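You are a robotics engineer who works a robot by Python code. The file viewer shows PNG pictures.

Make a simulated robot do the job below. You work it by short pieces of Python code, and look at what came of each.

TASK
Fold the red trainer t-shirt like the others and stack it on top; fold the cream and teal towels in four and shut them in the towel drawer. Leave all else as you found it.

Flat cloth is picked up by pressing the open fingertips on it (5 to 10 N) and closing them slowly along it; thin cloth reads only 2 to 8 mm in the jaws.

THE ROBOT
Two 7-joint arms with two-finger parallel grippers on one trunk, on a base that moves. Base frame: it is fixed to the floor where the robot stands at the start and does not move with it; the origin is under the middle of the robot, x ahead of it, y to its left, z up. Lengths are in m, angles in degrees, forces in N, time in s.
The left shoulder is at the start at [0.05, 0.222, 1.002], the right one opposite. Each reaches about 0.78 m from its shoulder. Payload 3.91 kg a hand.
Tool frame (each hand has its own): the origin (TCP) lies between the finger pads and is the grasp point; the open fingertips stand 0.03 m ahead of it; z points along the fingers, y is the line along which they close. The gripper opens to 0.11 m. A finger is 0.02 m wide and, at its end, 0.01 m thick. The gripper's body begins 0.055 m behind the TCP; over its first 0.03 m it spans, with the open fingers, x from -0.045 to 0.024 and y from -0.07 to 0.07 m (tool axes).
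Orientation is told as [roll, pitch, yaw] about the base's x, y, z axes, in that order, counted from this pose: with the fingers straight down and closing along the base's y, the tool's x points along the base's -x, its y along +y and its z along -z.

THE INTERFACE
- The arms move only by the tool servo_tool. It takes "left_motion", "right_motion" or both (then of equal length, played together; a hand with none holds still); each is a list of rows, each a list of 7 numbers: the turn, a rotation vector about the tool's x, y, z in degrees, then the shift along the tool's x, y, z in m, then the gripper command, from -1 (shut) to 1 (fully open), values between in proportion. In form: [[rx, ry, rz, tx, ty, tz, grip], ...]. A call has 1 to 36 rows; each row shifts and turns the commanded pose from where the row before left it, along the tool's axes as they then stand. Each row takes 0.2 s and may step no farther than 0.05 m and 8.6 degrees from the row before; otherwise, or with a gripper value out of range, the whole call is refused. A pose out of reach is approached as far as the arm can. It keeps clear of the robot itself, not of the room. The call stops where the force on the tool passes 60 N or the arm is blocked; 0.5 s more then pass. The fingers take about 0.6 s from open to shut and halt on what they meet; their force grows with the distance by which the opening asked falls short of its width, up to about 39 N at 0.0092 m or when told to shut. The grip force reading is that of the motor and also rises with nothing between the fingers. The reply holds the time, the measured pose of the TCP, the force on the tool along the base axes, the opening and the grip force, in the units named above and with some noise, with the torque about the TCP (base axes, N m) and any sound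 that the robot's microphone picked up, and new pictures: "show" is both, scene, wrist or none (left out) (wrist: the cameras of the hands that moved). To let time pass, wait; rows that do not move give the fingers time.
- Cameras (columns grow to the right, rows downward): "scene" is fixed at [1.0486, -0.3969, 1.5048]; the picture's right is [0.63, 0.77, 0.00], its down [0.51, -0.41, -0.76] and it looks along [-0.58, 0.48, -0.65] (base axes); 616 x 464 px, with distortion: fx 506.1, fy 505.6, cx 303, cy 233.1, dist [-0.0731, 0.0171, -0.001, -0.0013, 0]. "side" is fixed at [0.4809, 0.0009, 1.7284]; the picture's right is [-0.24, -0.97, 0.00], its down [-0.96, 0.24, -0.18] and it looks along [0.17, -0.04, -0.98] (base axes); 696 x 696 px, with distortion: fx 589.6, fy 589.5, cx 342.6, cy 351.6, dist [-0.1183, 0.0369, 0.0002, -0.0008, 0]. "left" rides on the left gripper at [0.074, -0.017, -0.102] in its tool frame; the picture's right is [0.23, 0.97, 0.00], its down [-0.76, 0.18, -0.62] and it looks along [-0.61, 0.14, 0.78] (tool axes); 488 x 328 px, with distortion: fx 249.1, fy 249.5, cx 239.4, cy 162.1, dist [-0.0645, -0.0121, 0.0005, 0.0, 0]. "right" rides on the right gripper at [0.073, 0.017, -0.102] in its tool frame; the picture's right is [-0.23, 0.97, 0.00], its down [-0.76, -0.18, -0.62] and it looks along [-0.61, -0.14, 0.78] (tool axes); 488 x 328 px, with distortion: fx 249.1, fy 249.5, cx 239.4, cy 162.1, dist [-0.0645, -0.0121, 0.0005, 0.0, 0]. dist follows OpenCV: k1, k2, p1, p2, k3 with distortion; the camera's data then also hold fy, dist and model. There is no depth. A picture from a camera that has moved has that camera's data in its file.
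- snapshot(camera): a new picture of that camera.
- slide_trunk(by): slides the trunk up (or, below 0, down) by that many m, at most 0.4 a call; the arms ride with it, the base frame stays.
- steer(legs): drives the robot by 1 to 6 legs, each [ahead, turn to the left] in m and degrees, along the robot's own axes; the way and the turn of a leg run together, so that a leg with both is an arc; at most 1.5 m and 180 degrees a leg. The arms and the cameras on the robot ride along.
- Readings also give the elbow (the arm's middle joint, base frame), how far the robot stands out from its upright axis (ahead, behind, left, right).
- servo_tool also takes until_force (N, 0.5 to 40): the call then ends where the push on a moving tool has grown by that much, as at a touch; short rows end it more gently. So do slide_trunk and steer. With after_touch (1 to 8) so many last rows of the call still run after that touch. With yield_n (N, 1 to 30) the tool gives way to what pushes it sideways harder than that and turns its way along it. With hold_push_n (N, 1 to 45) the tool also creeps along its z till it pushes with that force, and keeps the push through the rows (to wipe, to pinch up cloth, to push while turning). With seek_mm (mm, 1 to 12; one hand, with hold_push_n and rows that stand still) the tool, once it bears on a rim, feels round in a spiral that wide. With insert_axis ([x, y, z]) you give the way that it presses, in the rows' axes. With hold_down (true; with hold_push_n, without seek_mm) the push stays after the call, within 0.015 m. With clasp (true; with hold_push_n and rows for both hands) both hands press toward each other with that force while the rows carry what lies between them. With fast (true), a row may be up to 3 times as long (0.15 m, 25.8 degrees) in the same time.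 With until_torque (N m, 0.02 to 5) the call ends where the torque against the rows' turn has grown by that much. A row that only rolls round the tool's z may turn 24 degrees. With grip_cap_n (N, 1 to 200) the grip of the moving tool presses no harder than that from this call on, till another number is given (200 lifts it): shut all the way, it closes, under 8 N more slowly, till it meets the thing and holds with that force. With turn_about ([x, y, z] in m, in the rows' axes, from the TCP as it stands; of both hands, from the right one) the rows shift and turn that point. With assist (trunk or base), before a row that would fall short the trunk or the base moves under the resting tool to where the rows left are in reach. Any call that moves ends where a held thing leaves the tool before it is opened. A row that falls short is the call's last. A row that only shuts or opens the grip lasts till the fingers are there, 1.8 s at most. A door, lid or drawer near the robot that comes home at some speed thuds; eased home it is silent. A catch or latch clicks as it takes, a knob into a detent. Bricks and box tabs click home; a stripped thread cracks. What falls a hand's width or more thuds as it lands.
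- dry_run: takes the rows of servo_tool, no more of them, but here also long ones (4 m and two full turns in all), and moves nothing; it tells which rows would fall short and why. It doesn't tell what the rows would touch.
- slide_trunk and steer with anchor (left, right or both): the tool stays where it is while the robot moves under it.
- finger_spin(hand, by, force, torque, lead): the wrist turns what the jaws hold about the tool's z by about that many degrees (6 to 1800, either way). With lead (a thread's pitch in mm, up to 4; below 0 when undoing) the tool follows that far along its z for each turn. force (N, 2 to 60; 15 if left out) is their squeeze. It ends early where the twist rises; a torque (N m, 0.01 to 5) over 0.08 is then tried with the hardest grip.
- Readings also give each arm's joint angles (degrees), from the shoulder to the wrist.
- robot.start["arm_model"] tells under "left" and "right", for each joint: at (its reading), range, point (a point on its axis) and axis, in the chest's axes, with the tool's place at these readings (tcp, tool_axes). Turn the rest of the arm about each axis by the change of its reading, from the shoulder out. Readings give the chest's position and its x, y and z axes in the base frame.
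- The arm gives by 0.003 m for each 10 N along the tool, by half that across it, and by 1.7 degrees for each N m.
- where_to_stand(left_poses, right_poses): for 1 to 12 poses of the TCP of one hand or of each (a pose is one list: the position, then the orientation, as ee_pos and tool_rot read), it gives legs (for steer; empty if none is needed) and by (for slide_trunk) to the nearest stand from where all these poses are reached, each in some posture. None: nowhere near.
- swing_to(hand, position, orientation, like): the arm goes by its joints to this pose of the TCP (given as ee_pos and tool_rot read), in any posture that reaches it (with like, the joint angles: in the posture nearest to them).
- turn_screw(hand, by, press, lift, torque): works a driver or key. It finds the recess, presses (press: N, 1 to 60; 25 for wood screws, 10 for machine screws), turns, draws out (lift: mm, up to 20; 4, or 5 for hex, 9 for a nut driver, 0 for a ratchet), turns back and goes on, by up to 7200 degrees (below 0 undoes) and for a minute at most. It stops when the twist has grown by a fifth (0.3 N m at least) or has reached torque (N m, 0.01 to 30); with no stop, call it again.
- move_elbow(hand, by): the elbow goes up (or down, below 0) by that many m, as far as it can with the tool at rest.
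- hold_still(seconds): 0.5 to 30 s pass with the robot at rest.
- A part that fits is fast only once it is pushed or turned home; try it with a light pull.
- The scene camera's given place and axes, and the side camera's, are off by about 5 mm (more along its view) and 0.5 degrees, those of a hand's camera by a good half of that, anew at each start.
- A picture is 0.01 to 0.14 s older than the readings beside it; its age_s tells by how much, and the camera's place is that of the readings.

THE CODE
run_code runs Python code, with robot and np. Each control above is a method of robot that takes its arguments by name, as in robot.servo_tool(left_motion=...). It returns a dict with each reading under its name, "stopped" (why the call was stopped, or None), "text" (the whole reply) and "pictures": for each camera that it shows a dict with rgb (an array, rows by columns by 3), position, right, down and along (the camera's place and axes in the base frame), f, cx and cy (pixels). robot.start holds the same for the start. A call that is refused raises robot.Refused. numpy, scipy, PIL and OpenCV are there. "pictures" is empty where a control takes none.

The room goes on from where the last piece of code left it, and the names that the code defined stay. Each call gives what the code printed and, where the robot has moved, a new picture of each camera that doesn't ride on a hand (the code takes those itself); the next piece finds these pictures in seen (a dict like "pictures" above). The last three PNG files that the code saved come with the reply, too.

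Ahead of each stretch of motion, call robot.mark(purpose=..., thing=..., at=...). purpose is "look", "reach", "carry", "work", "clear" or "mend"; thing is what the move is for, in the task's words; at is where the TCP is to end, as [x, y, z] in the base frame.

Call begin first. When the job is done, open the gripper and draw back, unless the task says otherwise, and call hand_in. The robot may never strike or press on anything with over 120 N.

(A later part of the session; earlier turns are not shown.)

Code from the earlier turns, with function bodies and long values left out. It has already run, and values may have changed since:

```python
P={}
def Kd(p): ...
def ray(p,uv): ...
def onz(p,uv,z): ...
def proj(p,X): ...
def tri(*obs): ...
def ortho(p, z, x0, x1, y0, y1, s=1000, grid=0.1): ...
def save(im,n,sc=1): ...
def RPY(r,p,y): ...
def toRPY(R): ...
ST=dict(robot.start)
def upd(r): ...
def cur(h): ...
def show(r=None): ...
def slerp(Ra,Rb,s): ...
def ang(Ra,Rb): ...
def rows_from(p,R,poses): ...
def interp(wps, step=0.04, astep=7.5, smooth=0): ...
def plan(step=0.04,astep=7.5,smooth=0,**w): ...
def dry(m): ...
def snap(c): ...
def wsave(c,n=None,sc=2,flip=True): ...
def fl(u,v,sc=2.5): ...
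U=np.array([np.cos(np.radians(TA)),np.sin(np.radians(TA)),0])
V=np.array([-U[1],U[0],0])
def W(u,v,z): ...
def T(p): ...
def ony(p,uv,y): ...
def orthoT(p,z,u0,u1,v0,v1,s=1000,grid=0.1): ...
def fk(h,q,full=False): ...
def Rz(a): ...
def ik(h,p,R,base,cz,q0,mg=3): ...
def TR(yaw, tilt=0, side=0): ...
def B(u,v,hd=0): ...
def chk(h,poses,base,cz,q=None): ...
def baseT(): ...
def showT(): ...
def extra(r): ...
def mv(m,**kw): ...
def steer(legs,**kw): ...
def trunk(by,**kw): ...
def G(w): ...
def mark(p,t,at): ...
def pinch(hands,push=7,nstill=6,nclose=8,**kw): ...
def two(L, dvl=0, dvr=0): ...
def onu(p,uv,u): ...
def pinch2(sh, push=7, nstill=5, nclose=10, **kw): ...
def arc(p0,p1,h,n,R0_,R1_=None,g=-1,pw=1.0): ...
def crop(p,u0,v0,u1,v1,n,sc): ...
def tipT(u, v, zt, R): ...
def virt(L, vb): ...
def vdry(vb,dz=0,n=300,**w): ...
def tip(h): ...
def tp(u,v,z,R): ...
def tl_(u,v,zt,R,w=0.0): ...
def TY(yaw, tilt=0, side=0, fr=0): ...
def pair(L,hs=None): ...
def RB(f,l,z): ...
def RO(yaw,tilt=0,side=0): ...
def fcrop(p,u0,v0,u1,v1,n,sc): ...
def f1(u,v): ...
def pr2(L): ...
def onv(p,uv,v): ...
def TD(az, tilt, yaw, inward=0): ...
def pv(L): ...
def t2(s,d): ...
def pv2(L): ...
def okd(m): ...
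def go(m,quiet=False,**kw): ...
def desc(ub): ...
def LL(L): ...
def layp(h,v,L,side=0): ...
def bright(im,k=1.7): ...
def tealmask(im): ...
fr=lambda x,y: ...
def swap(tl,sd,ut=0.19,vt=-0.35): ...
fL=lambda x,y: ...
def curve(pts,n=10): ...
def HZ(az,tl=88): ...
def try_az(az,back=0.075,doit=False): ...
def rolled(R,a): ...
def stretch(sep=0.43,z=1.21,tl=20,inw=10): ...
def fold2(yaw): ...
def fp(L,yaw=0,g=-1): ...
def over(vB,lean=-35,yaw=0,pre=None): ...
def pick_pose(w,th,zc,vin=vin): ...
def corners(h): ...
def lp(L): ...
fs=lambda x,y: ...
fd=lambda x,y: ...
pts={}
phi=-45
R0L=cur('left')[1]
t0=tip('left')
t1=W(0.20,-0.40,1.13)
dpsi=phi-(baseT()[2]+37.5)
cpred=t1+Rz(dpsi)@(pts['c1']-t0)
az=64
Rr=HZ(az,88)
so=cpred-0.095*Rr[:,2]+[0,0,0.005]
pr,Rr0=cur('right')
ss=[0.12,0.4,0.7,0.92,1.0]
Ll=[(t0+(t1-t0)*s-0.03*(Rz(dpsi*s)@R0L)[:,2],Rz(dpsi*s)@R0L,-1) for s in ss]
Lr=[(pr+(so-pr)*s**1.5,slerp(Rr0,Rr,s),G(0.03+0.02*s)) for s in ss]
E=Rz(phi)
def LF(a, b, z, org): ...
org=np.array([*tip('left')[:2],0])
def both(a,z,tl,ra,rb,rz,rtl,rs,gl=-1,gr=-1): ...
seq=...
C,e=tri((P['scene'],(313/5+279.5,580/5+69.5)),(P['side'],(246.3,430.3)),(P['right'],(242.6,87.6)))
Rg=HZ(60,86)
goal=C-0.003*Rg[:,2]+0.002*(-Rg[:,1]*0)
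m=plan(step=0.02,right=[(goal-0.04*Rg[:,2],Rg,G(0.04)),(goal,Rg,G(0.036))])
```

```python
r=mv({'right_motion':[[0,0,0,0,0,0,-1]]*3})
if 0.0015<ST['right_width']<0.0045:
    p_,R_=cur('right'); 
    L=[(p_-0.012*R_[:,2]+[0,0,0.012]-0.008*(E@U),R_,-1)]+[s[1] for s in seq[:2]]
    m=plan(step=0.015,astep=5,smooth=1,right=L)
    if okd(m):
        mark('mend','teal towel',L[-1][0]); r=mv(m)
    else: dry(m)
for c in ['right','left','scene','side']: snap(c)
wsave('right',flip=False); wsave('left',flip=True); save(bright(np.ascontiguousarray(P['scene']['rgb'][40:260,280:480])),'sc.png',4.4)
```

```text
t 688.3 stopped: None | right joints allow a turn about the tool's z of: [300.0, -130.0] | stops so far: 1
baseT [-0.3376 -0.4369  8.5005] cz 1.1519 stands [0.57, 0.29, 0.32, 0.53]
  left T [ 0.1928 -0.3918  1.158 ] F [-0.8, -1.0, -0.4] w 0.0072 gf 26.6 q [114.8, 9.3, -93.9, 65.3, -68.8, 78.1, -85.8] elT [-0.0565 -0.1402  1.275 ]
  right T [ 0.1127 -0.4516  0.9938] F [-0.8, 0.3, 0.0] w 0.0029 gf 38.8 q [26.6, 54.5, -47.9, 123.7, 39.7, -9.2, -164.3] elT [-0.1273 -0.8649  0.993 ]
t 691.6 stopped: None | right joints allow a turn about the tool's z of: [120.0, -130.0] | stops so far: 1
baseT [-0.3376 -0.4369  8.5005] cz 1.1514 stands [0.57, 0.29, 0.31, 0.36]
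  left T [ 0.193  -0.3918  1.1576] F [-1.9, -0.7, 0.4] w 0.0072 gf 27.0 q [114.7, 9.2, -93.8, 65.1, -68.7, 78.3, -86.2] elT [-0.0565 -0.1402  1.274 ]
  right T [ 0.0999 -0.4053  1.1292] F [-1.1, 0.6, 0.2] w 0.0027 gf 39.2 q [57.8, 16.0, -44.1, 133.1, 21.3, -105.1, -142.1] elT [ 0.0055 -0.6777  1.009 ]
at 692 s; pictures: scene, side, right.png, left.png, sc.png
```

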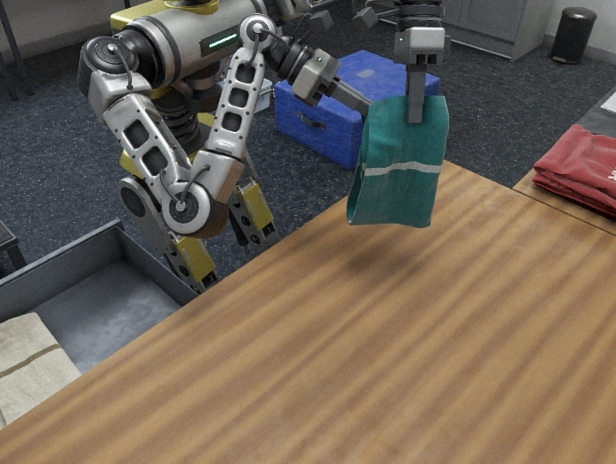

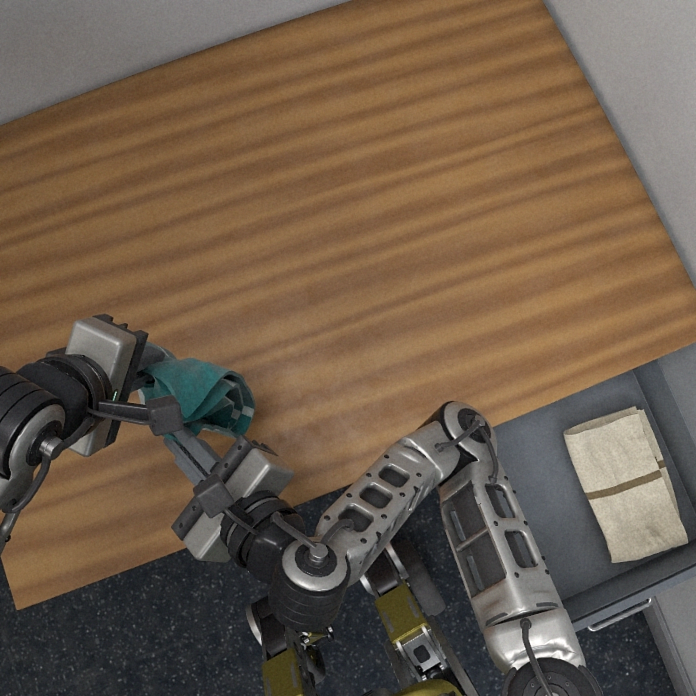

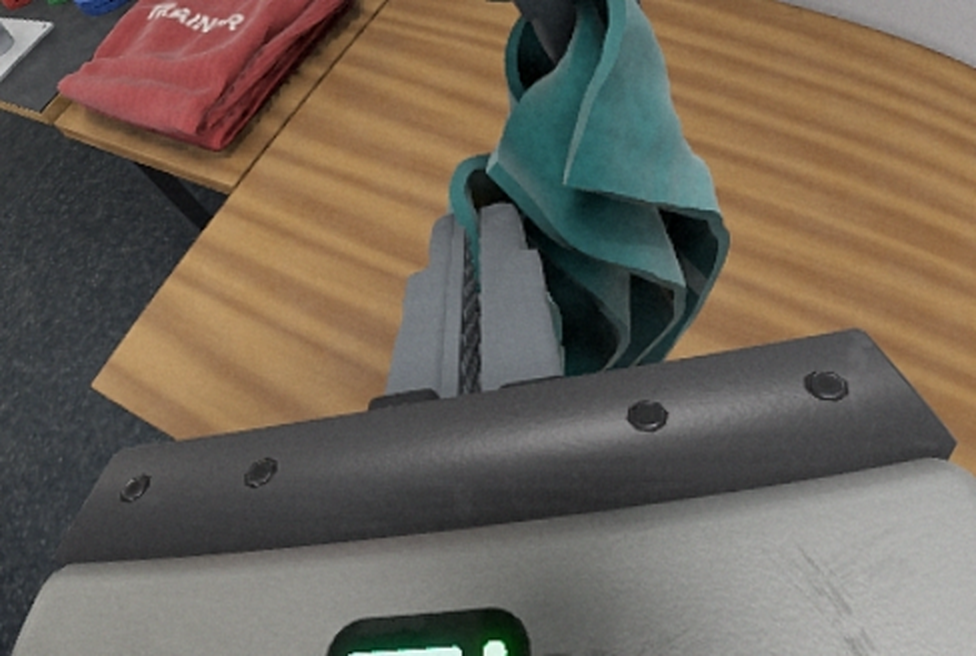

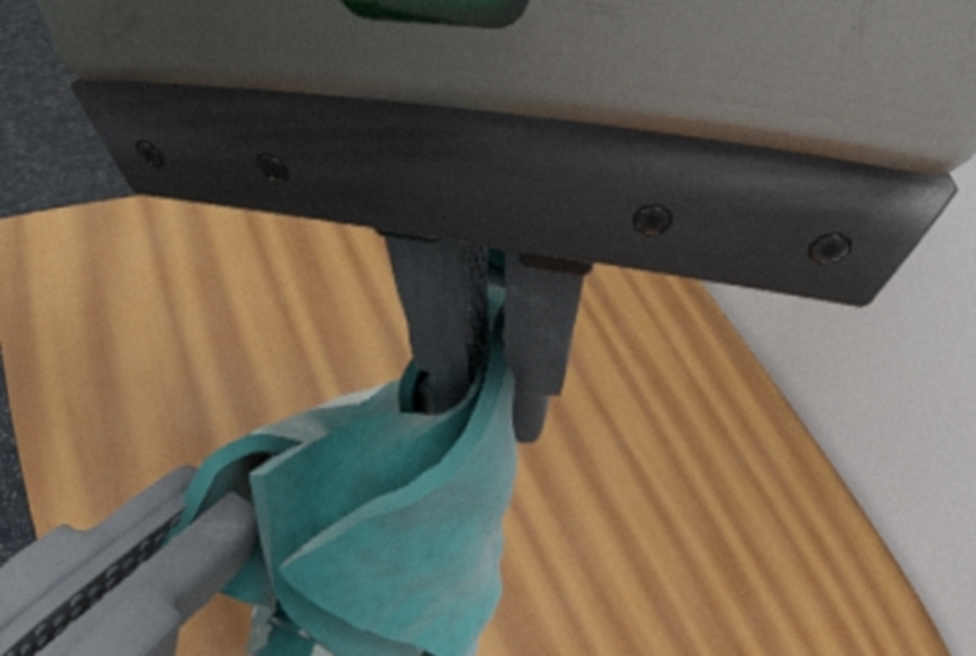

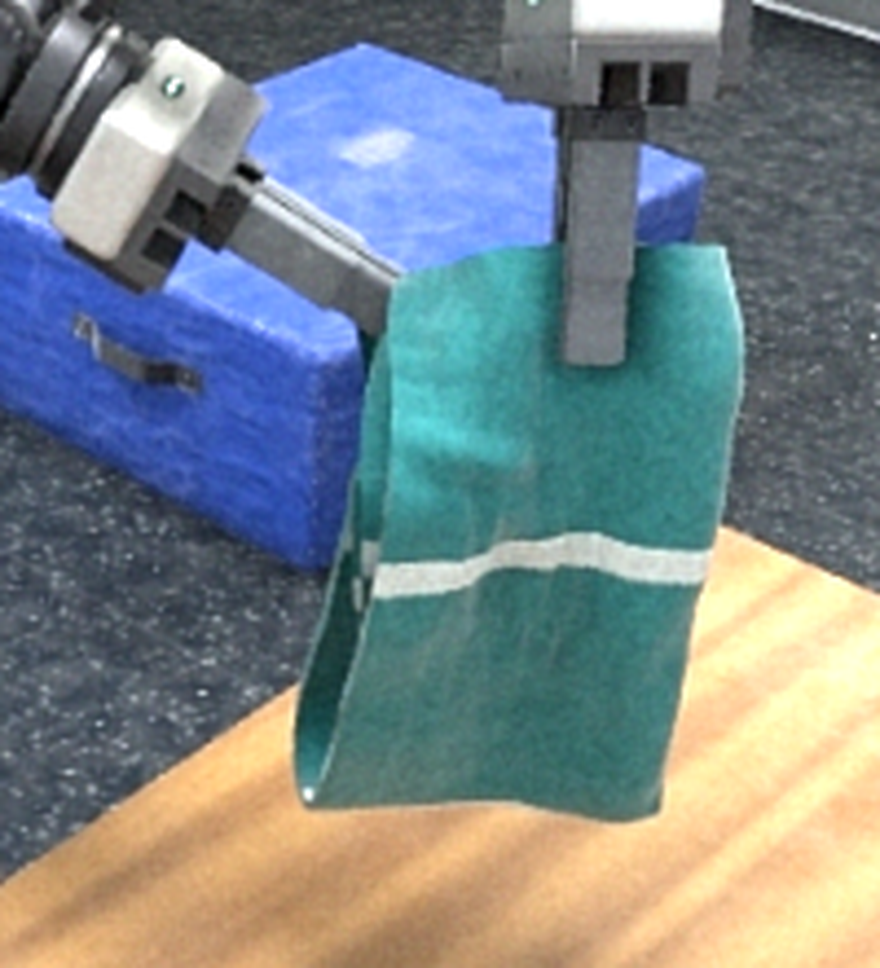

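```python
for c in ['right','left','scene','side']: snap(c)
save(bright(np.ascontiguousarray(P['right']['rgb'][0:195,205:385])),'r.png',5); save(bright(np.ascontiguousarray(P['side']['rgb'][340:460,140:270])),'sd.png',7); save(bright(np.ascontiguousarray(P['left']['rgb'][::-1,::-1][170:328,70:290])),'l.png',4.5)
```

```text
at 693 s; pictures: r.png, sd.png, l.png
```

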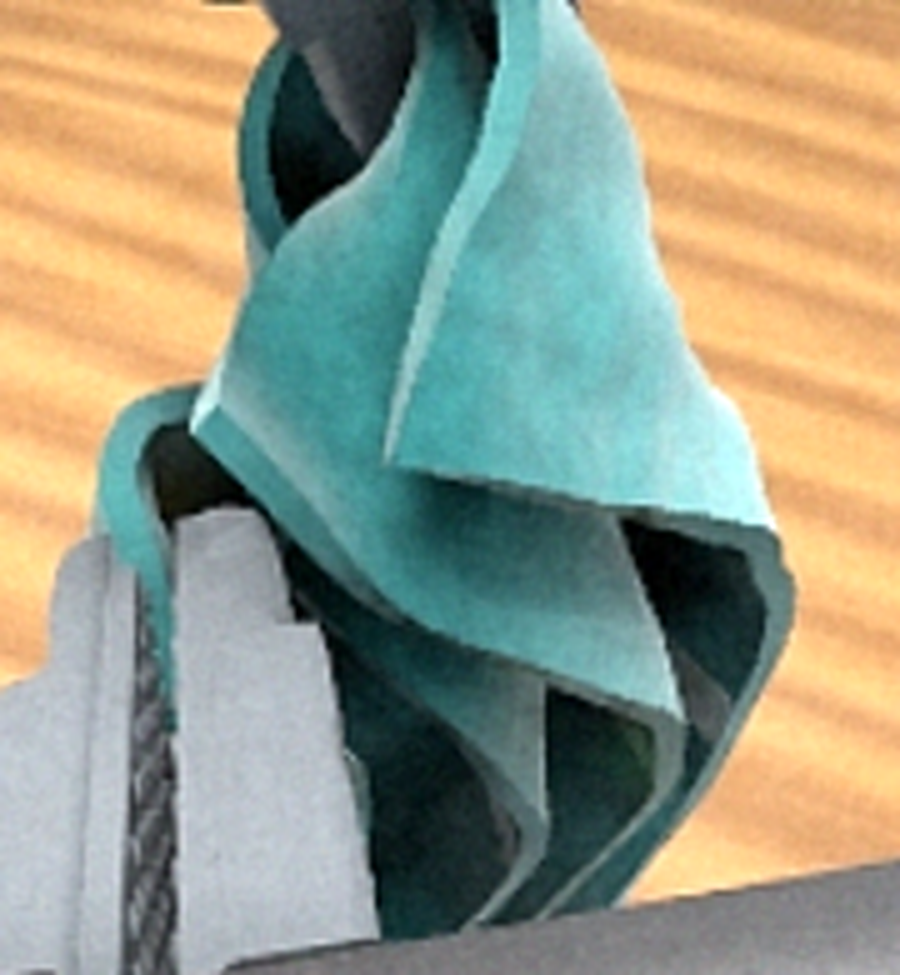

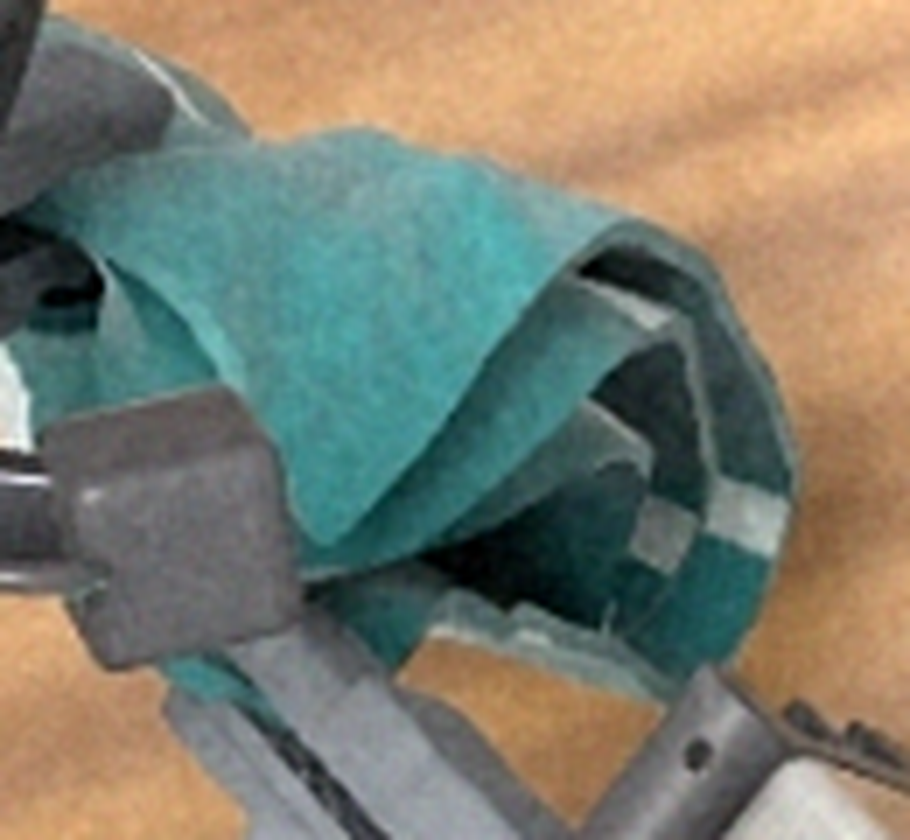

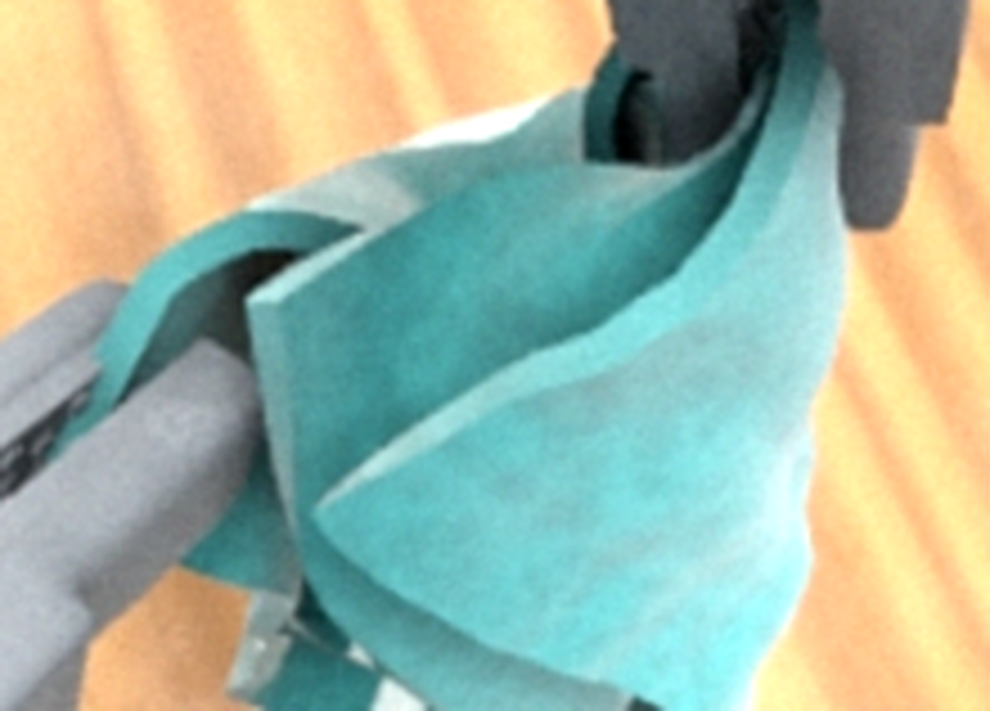

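```python
def mk(phi_,F):
    E_=Rz(phi_); o=W(F[0],F[1],0)
    def b2(a,z,tl,ra,rb,rz,rtl,rs,gl=-1,gr=-1,b=0):
        A=E_@TR(90,tl); Bq=E_@TR(-90,rtl,rs)
        return (o+E_@(a*U+b*V)+[0,0,z]-0.03*A[:,2],A,gl),(o+E_@((a+ra)*U+(b+rb)*V)+[0,0,z+rz]-0.03*Bq[:,2],Bq,gr)
    return b2,E_,o
for phi2,F in [(-65,(0.225,-0.53)),(-55,(0.24,-0.52)),(-60,(0.24,-0.55))]:
    b2,E2,o2=mk(phi2,F)
    seq=[b2(0.02,1.07,28,-0.05,-0.056,-0.014,22,60),b2(0.012,1.03,30,-0.045,-0.057,-0.014,26,60),b2(-0.035,1.012,32,-0.04,-0.057,-0.014,28,60),b2(-0.08,0.99,33,-0.035,-0.057,-0.014,30,60),
         b2(-0.128,0.955,33,-0.03,-0.057,-0.014,30,58),b2(-0.172,0.905,32,-0.026,-0.057,-0.013,30,56),b2(-0.205,0.855,30,-0.022,-0.057,-0.008,28,54)]
    m=plan(step=0.05,astep=10,left=[s[0] for s in seq],right=[s[1] for s in seq]); print(phi2,F,len(m['left_motion']),robot.dry_run(**m)['text'][:300])
# lowest point of right gripper body at the end
p_,R_,_=seq[-1][1]
print(min((p_+R_@np.array([x,y,z]))[2] for x in(-0.045,0.024) for y in(-0.07,0.07) for z in(-0.055,-0.085)))
```

```text
-65 (0.225, -0.53) 15 every row is in reach
-55 (0.24, -0.52) 15 every row is in reach
-60 (0.24, -0.55) 15 left hand would fall short: row 4 (row 4: joint 2 at its end (1 is at the shoulder); short by 0.021 m and 2.0 degrees; another posture of the arm reaches the last pose; with assist the robot looks for a place from which the rows are in reach)
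0.8353914467433075
at 693 s; pictures: scene, side
```

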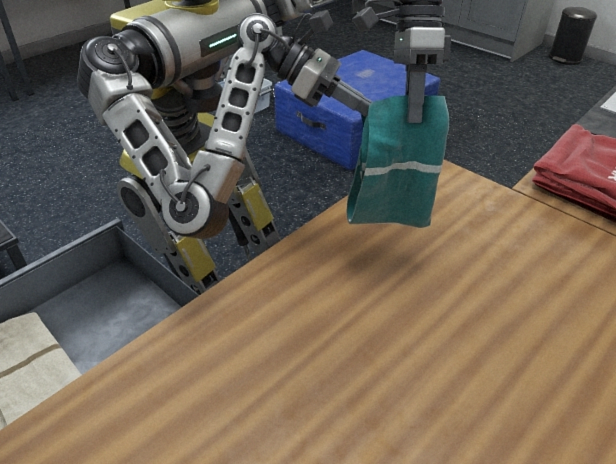

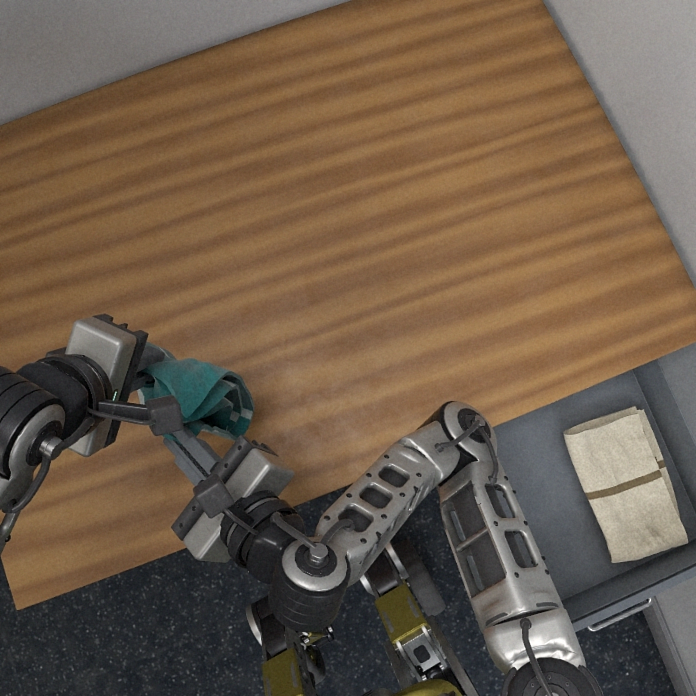

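```python
phi2=-60; b2,E2,o2=mk(phi2,(0.23,-0.52))
seq=[b2(0.0,1.085,27,-0.052,-0.056,-0.014,20,60),b2(0.012,1.035,30,-0.045,-0.057,-0.014,24,60),b2(-0.035,1.012,32,-0.04,-0.057,-0.014,26,59),b2(-0.08,0.99,33,-0.035,-0.057,-0.014,27,58),
     b2(-0.128,0.955,33,-0.03,-0.057,-0.014,27,56),b2(-0.172,0.905,32,-0.026,-0.057,-0.013,26,53),b2(-0.205,0.855,30,-0.022,-0.057,-0.008,24,50)]
mall=plan(step=0.05,astep=10,left=[s[0] for s in seq],right=[s[1] for s in seq])
if okd(mall):
    m=plan(step=0.02,smooth=1,left=[s[0] for s in seq[:5]],right=[s[1] for s in seq[:5]])
    mark('mend','teal towel',seq[-1][0][0]); r=mv(m)
    for c in ['right','scene','side']: snap(c)
    wsave('right',flip=False); save(bright(np.ascontiguousarray(P['scene']['rgb'][140:360,260:460])),'sc.png',4.4)
else: dry(mall)
```

```text
t 697.1 stopped: None | left joints allow a turn about the tool's z of: [80.0, -310.0] | right joints allow a turn about the tool's z of: [100.0, -130.0] | stops so far: 1
baseT [-0.3376 -0.4369  8.4005] cz 1.1511 stands [0.53, 0.29, 0.38, 0.34]
  left T [ 0.158  -0.3949  0.9797] F [-0.3, -1.9, 0.2] w 0.0072 gf 27.0 q [97.1, 22.7, -101.7, 91.5, -82.9, 48.1, -91.1] elT [-0.056  -0.0707  1.182 ]
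  right T [ 0.0761 -0.4112  0.9552] F [0.4, 0.9, 0.8] w 0.0027 gf 39.0 q [41.5, 13.7, -72.3, 124.3, -17.3, -113.1, -124.8] elT [-0.051  -0.6698  0.935 ]
at 698 s; pictures: scene, side, right.png, sc.png
```

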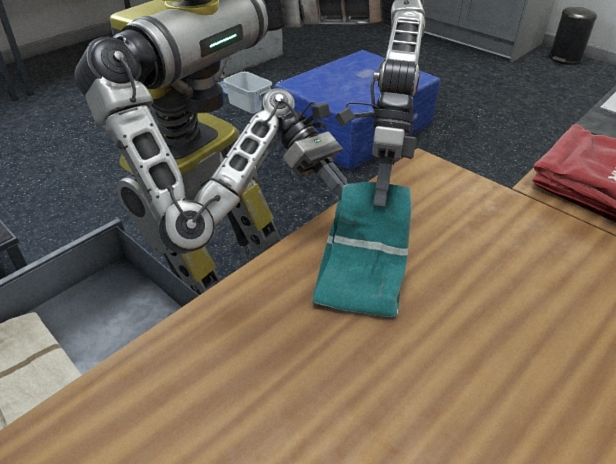

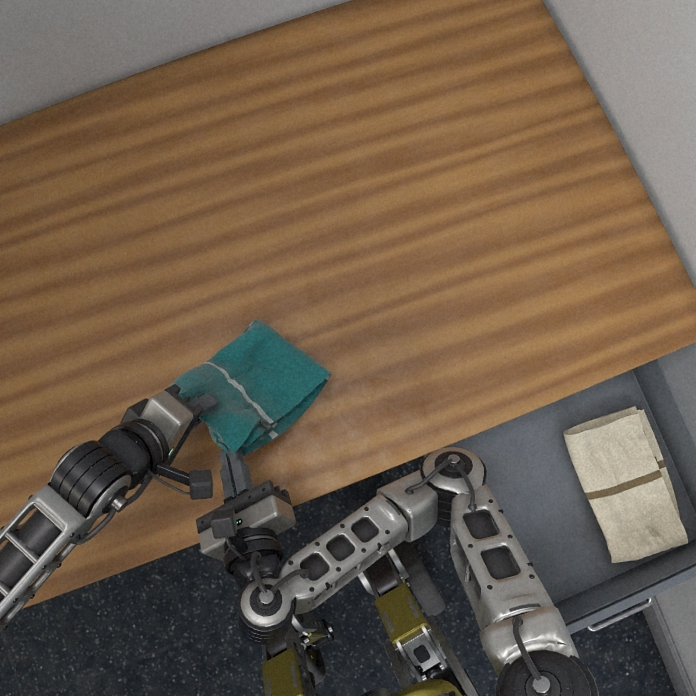

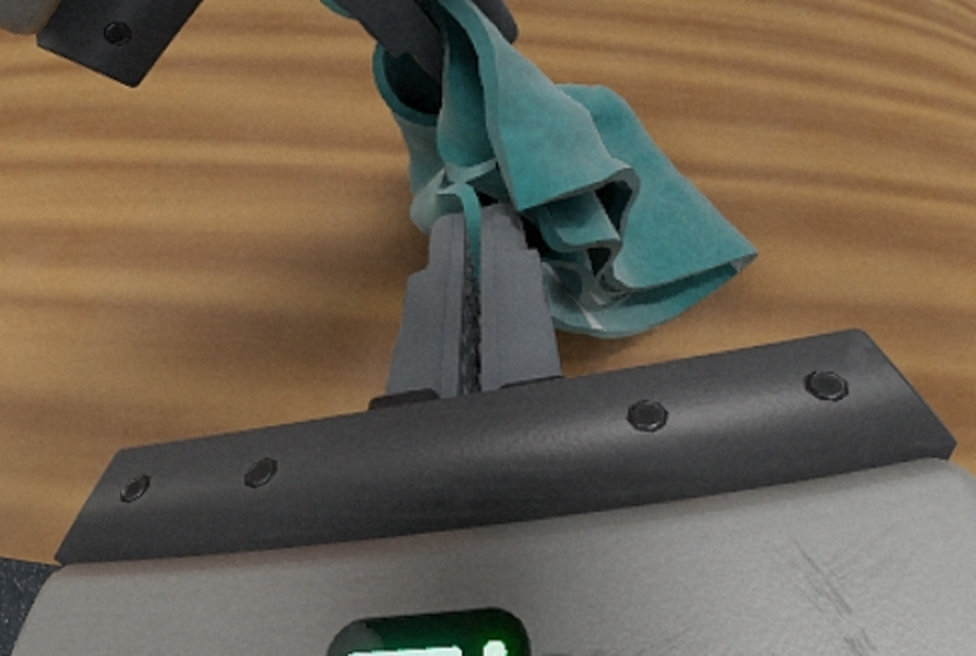

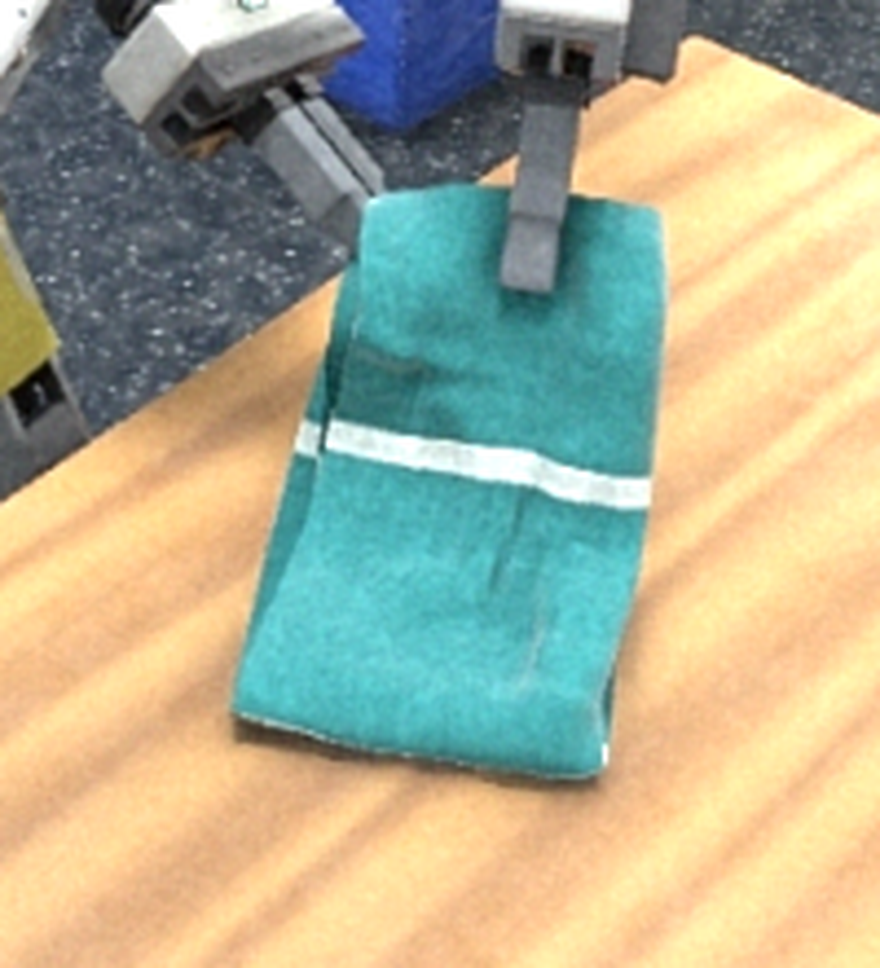

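```python
s2=[b2(-0.17,0.905,32,-0.031,-0.057,-0.013,27,53),b2(-0.2,0.856,30,-0.032,-0.057,-0.009,26,50)]
m=plan(step=0.015,left=[s[0] for s in s2],right=[s[1] for s in s2])
if okd(m):
    r=mv(m)
    for c in ['right','left','scene','side']: snap(c)
    wsave('right',flip=False); wsave('left'); save(orthoT(P['side'],0.835,0.0,0.35,-0.65,-0.2,2000),'o.png')
else: dry(m)
```

```text
t 700.4 stopped: None | left joints allow a turn about the tool's z of: [80.0, -260.0] | right joints allow a turn about the tool's z of: [70.0, -120.0] | stops so far: 1
baseT [-0.3376 -0.4369  8.5005] cz 1.1515 stands [0.5, 0.29, 0.43, 0.29]
  left T [ 0.1223 -0.3328  0.8824] F [0.4, -2.0, 0.6] w 0.0072 gf 26.7 q [90.1, 32.1, -110.0, 99.1, -92.4, 40.4, -91.5] elT [-0.0811 -0.0283  1.145 ]
  right T [ 0.0398 -0.3456  0.8643] F [0.5, 0.5, 0.5] w 0.0027 gf 38.9 q [34.5, 2.9, -80.2, 106.5, -21.0, -108.4, -117.8] elT [-0.086  -0.6181  0.908 ]
at 700 s; pictures: scene, side, right.png, left.png, o.png
```

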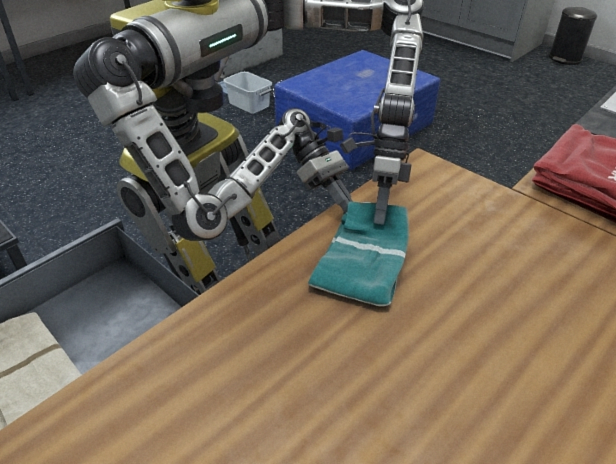

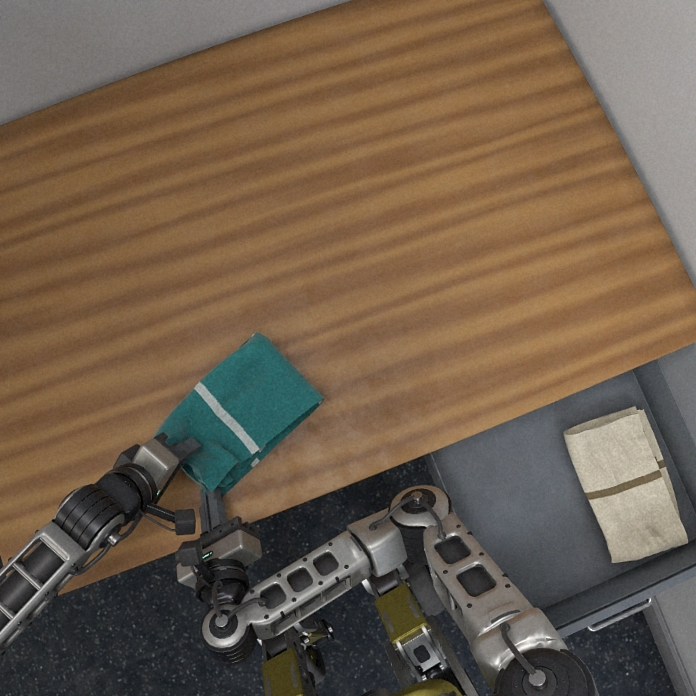

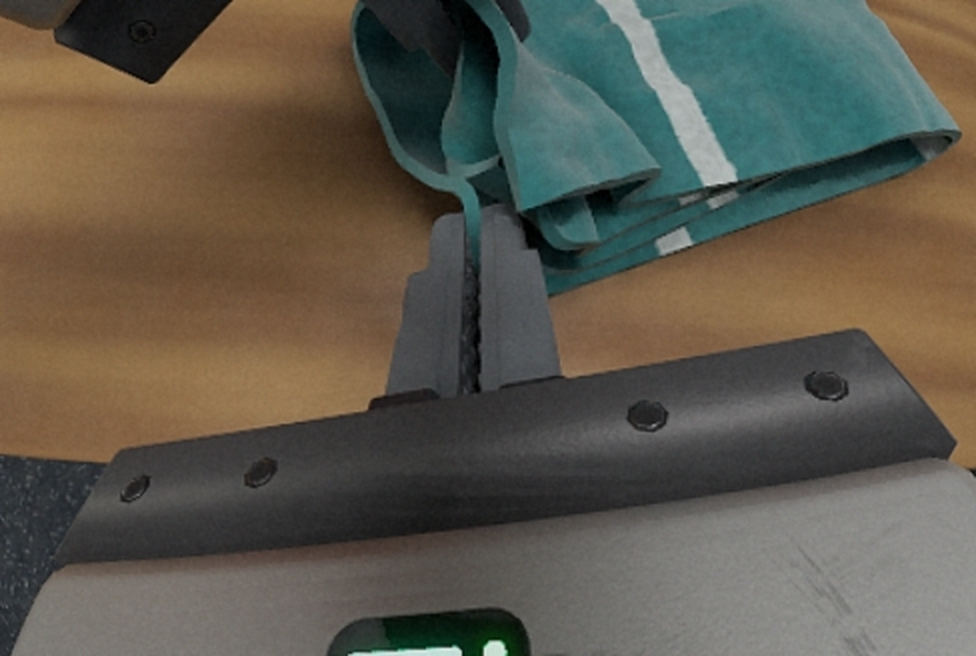

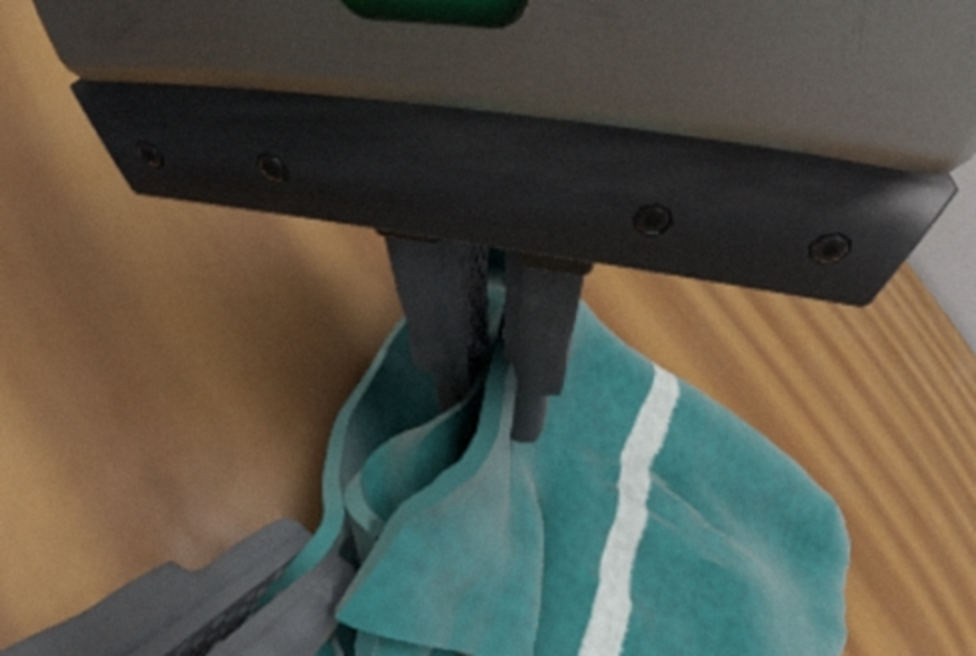

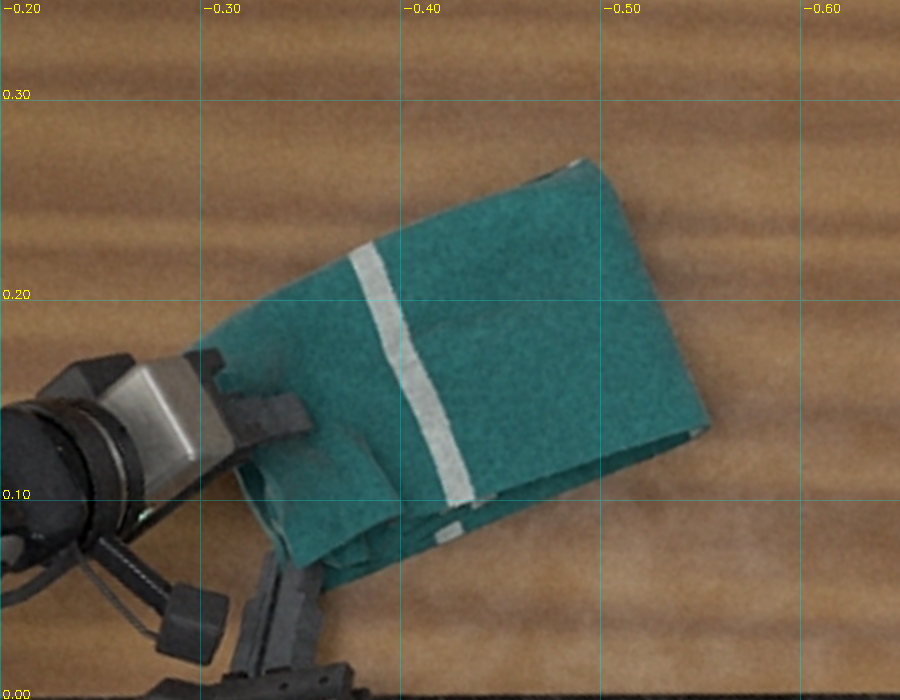

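```python
s3=[b2(-0.2,0.856,30,-0.038,-0.058,-0.011,28,50,gr=G(0.012)),b2(-0.2,0.856,30,-0.044,-0.060,-0.011,28,50,gr=G(0.02)),b2(-0.2,0.856,30,-0.052,-0.075,-0.006,28,50,gr=G(0.02)),b2(-0.2,0.856,30,-0.056,-0.10,0.012,26,50,gr=G(0.02))]
m=plan(step=0.012,right=[s[1] for s in s3])
if okd(m):
    mark('clear','teal towel',s3[-1][1][0]); r=mv(m)
    for c in ['right','left','scene','side']: snap(c)
    wsave('right',flip=False); wsave('left'); save(orthoT(P['side'],0.835,0.0,0.35,-0.65,-0.2,2000),'o.png')
else: dry(m)
```

```text
t 702.2 stopped: None | right joints allow a turn about the tool's z of: [30.0, -40.0] | stops so far: 1
baseT [-0.3376 -0.4369  8.5005] cz 1.1516 stands [0.51, 0.29, 0.43, 0.29]
  left T [ 0.1232 -0.3329  0.883 ] F [0.6, -0.9, 0.4] w 0.0072 gf 27.0 q [90.1, 32.0, -109.9, 98.9, -92.3, 40.5, -91.7] elT [-0.0811 -0.0283  1.145 ]
  right T [-0.0093 -0.3483  0.8855] F [0.6, 1.3, 0.1] w 0.0198 gf 0.0 q [26.7, -0.4, -80.1, 113.4, -31.5, -114.9, -124.7] elT [-0.1227 -0.6056  0.888 ]
at 702 s; pictures: scene, side, right.png, left.png, o.png
```

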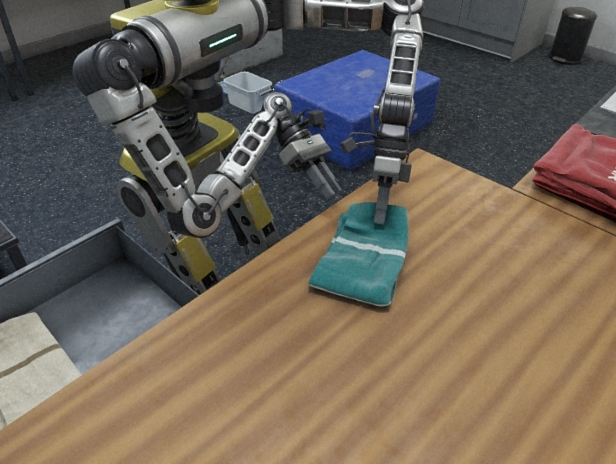

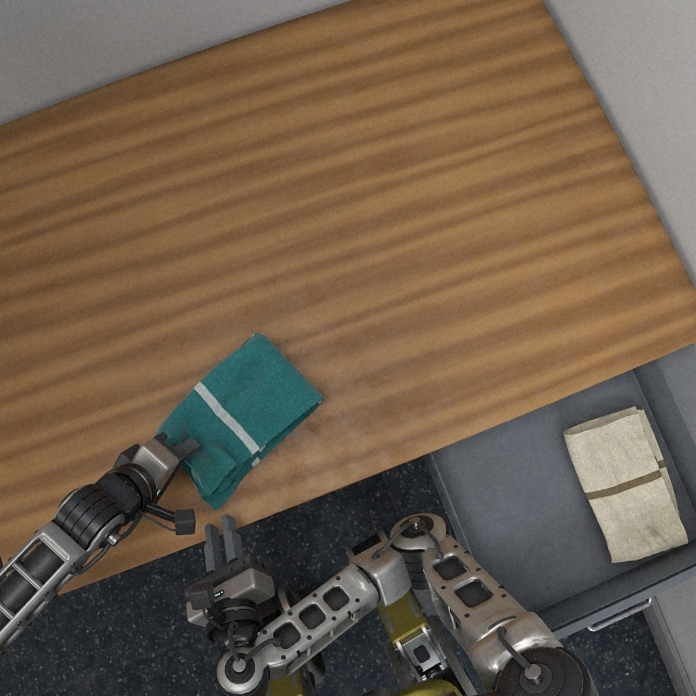

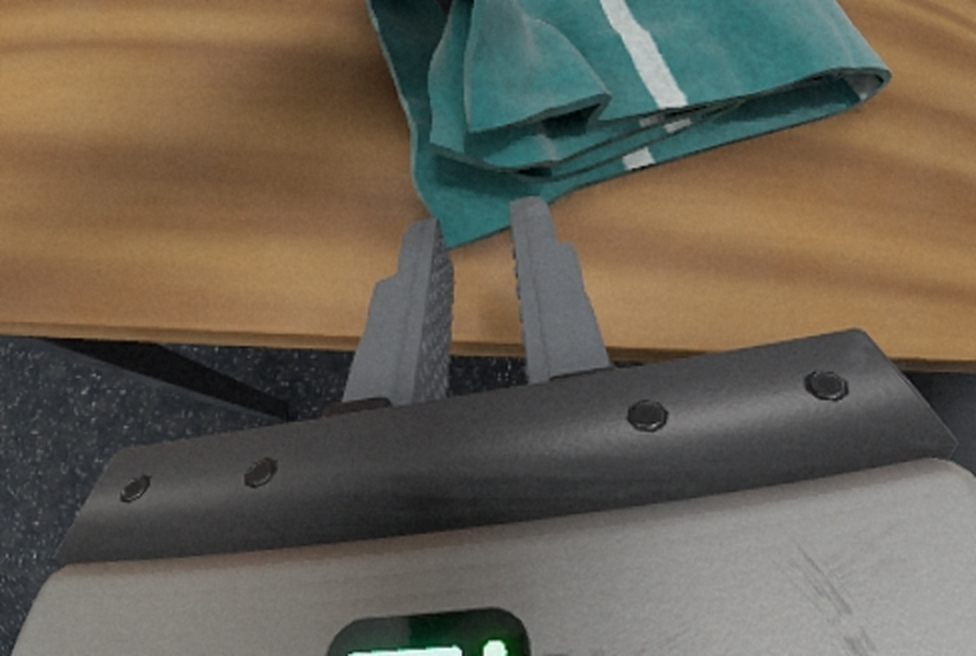

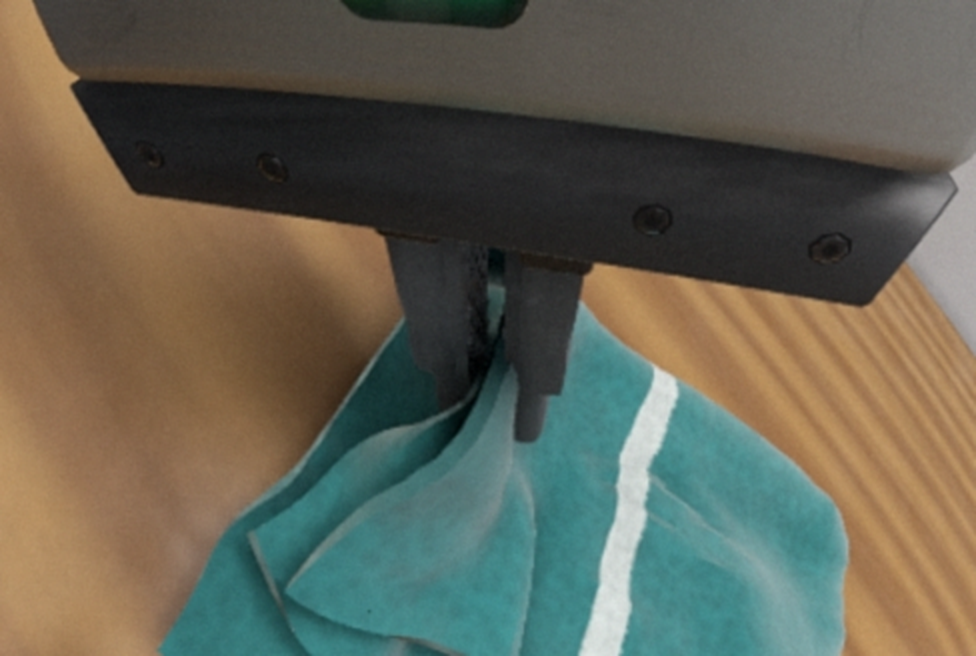

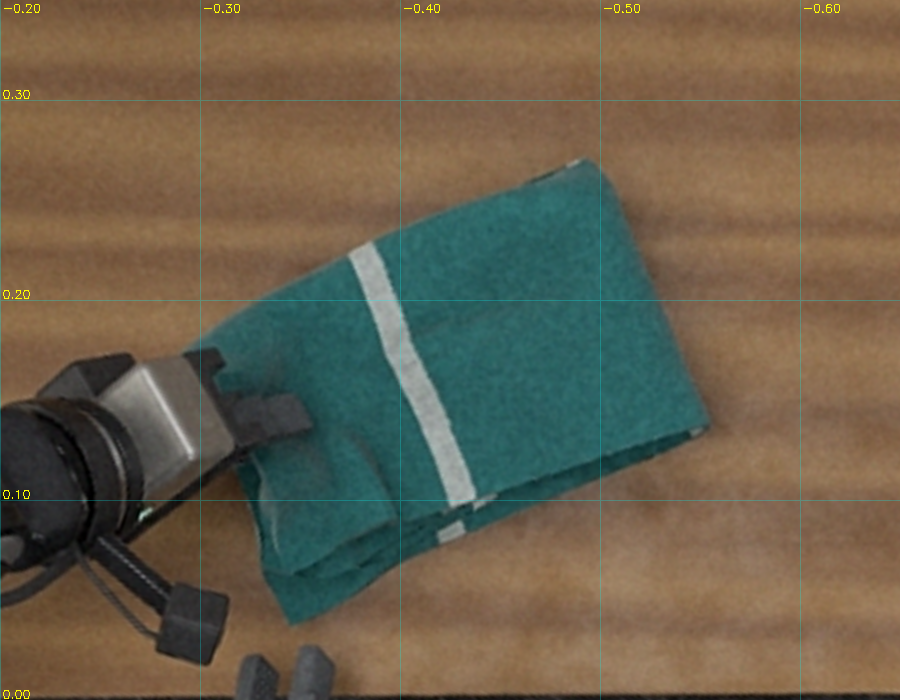

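```python
g=G(0.026)
sl=[b2(a,z,tl,0,0,0,0,0,gl=gg,b=b)[0] for a,z,tl,gg,b in [(-0.2,0.856,30,G(0.016),0),(-0.203,0.856,28,g,0),(-0.215,0.854,24,g,0),(-0.24,0.851,18,g,0),(-0.265,0.853,13,g,0),(-0.28,0.885,10,g,0.01)]]
m=plan(step=0.012,left=sl)
mark('clear','teal towel',sl[-1][0]); 
if okd(m): r=mv(m)
else: dry(m)
for c in ['right','scene','side']: snap(c)
wsave('right',flip=False); save(orthoT(P['side'],0.835,0.0,0.35,-0.65,-0.2,2000),'o.png'); crop(P['scene'],280,170,440,330,'sc.png',5)
```

```text
t 704.8 stopped: None | left joints allow a turn about the tool's z of: [70.0, -280.0] | stops so far: 1
baseT [-0.3376 -0.4369  8.5005] cz 1.1525 stands [0.5, 0.29, 0.44, 0.29]
  left T [ 0.0948 -0.2682  0.9143] F [-1.5, -1.9, -1.5] w 0.0262 gf 0.1 q [100.4, 33.7, -113.2, 101.3, -84.0, 61.3, -93.3] elT [-0.0894 -0.0223  1.191 ]
  right T [-0.009  -0.3479  0.8857] F [0.2, 0.8, 0.1] w 0.0198 gf 0.1 q [26.6, -0.4, -80.1, 113.2, -31.6, -114.7, -124.7] elT [-0.1236 -0.6055  0.888 ]
at 705 s; pictures: scene, side, right.png, o.png, sc.png
```

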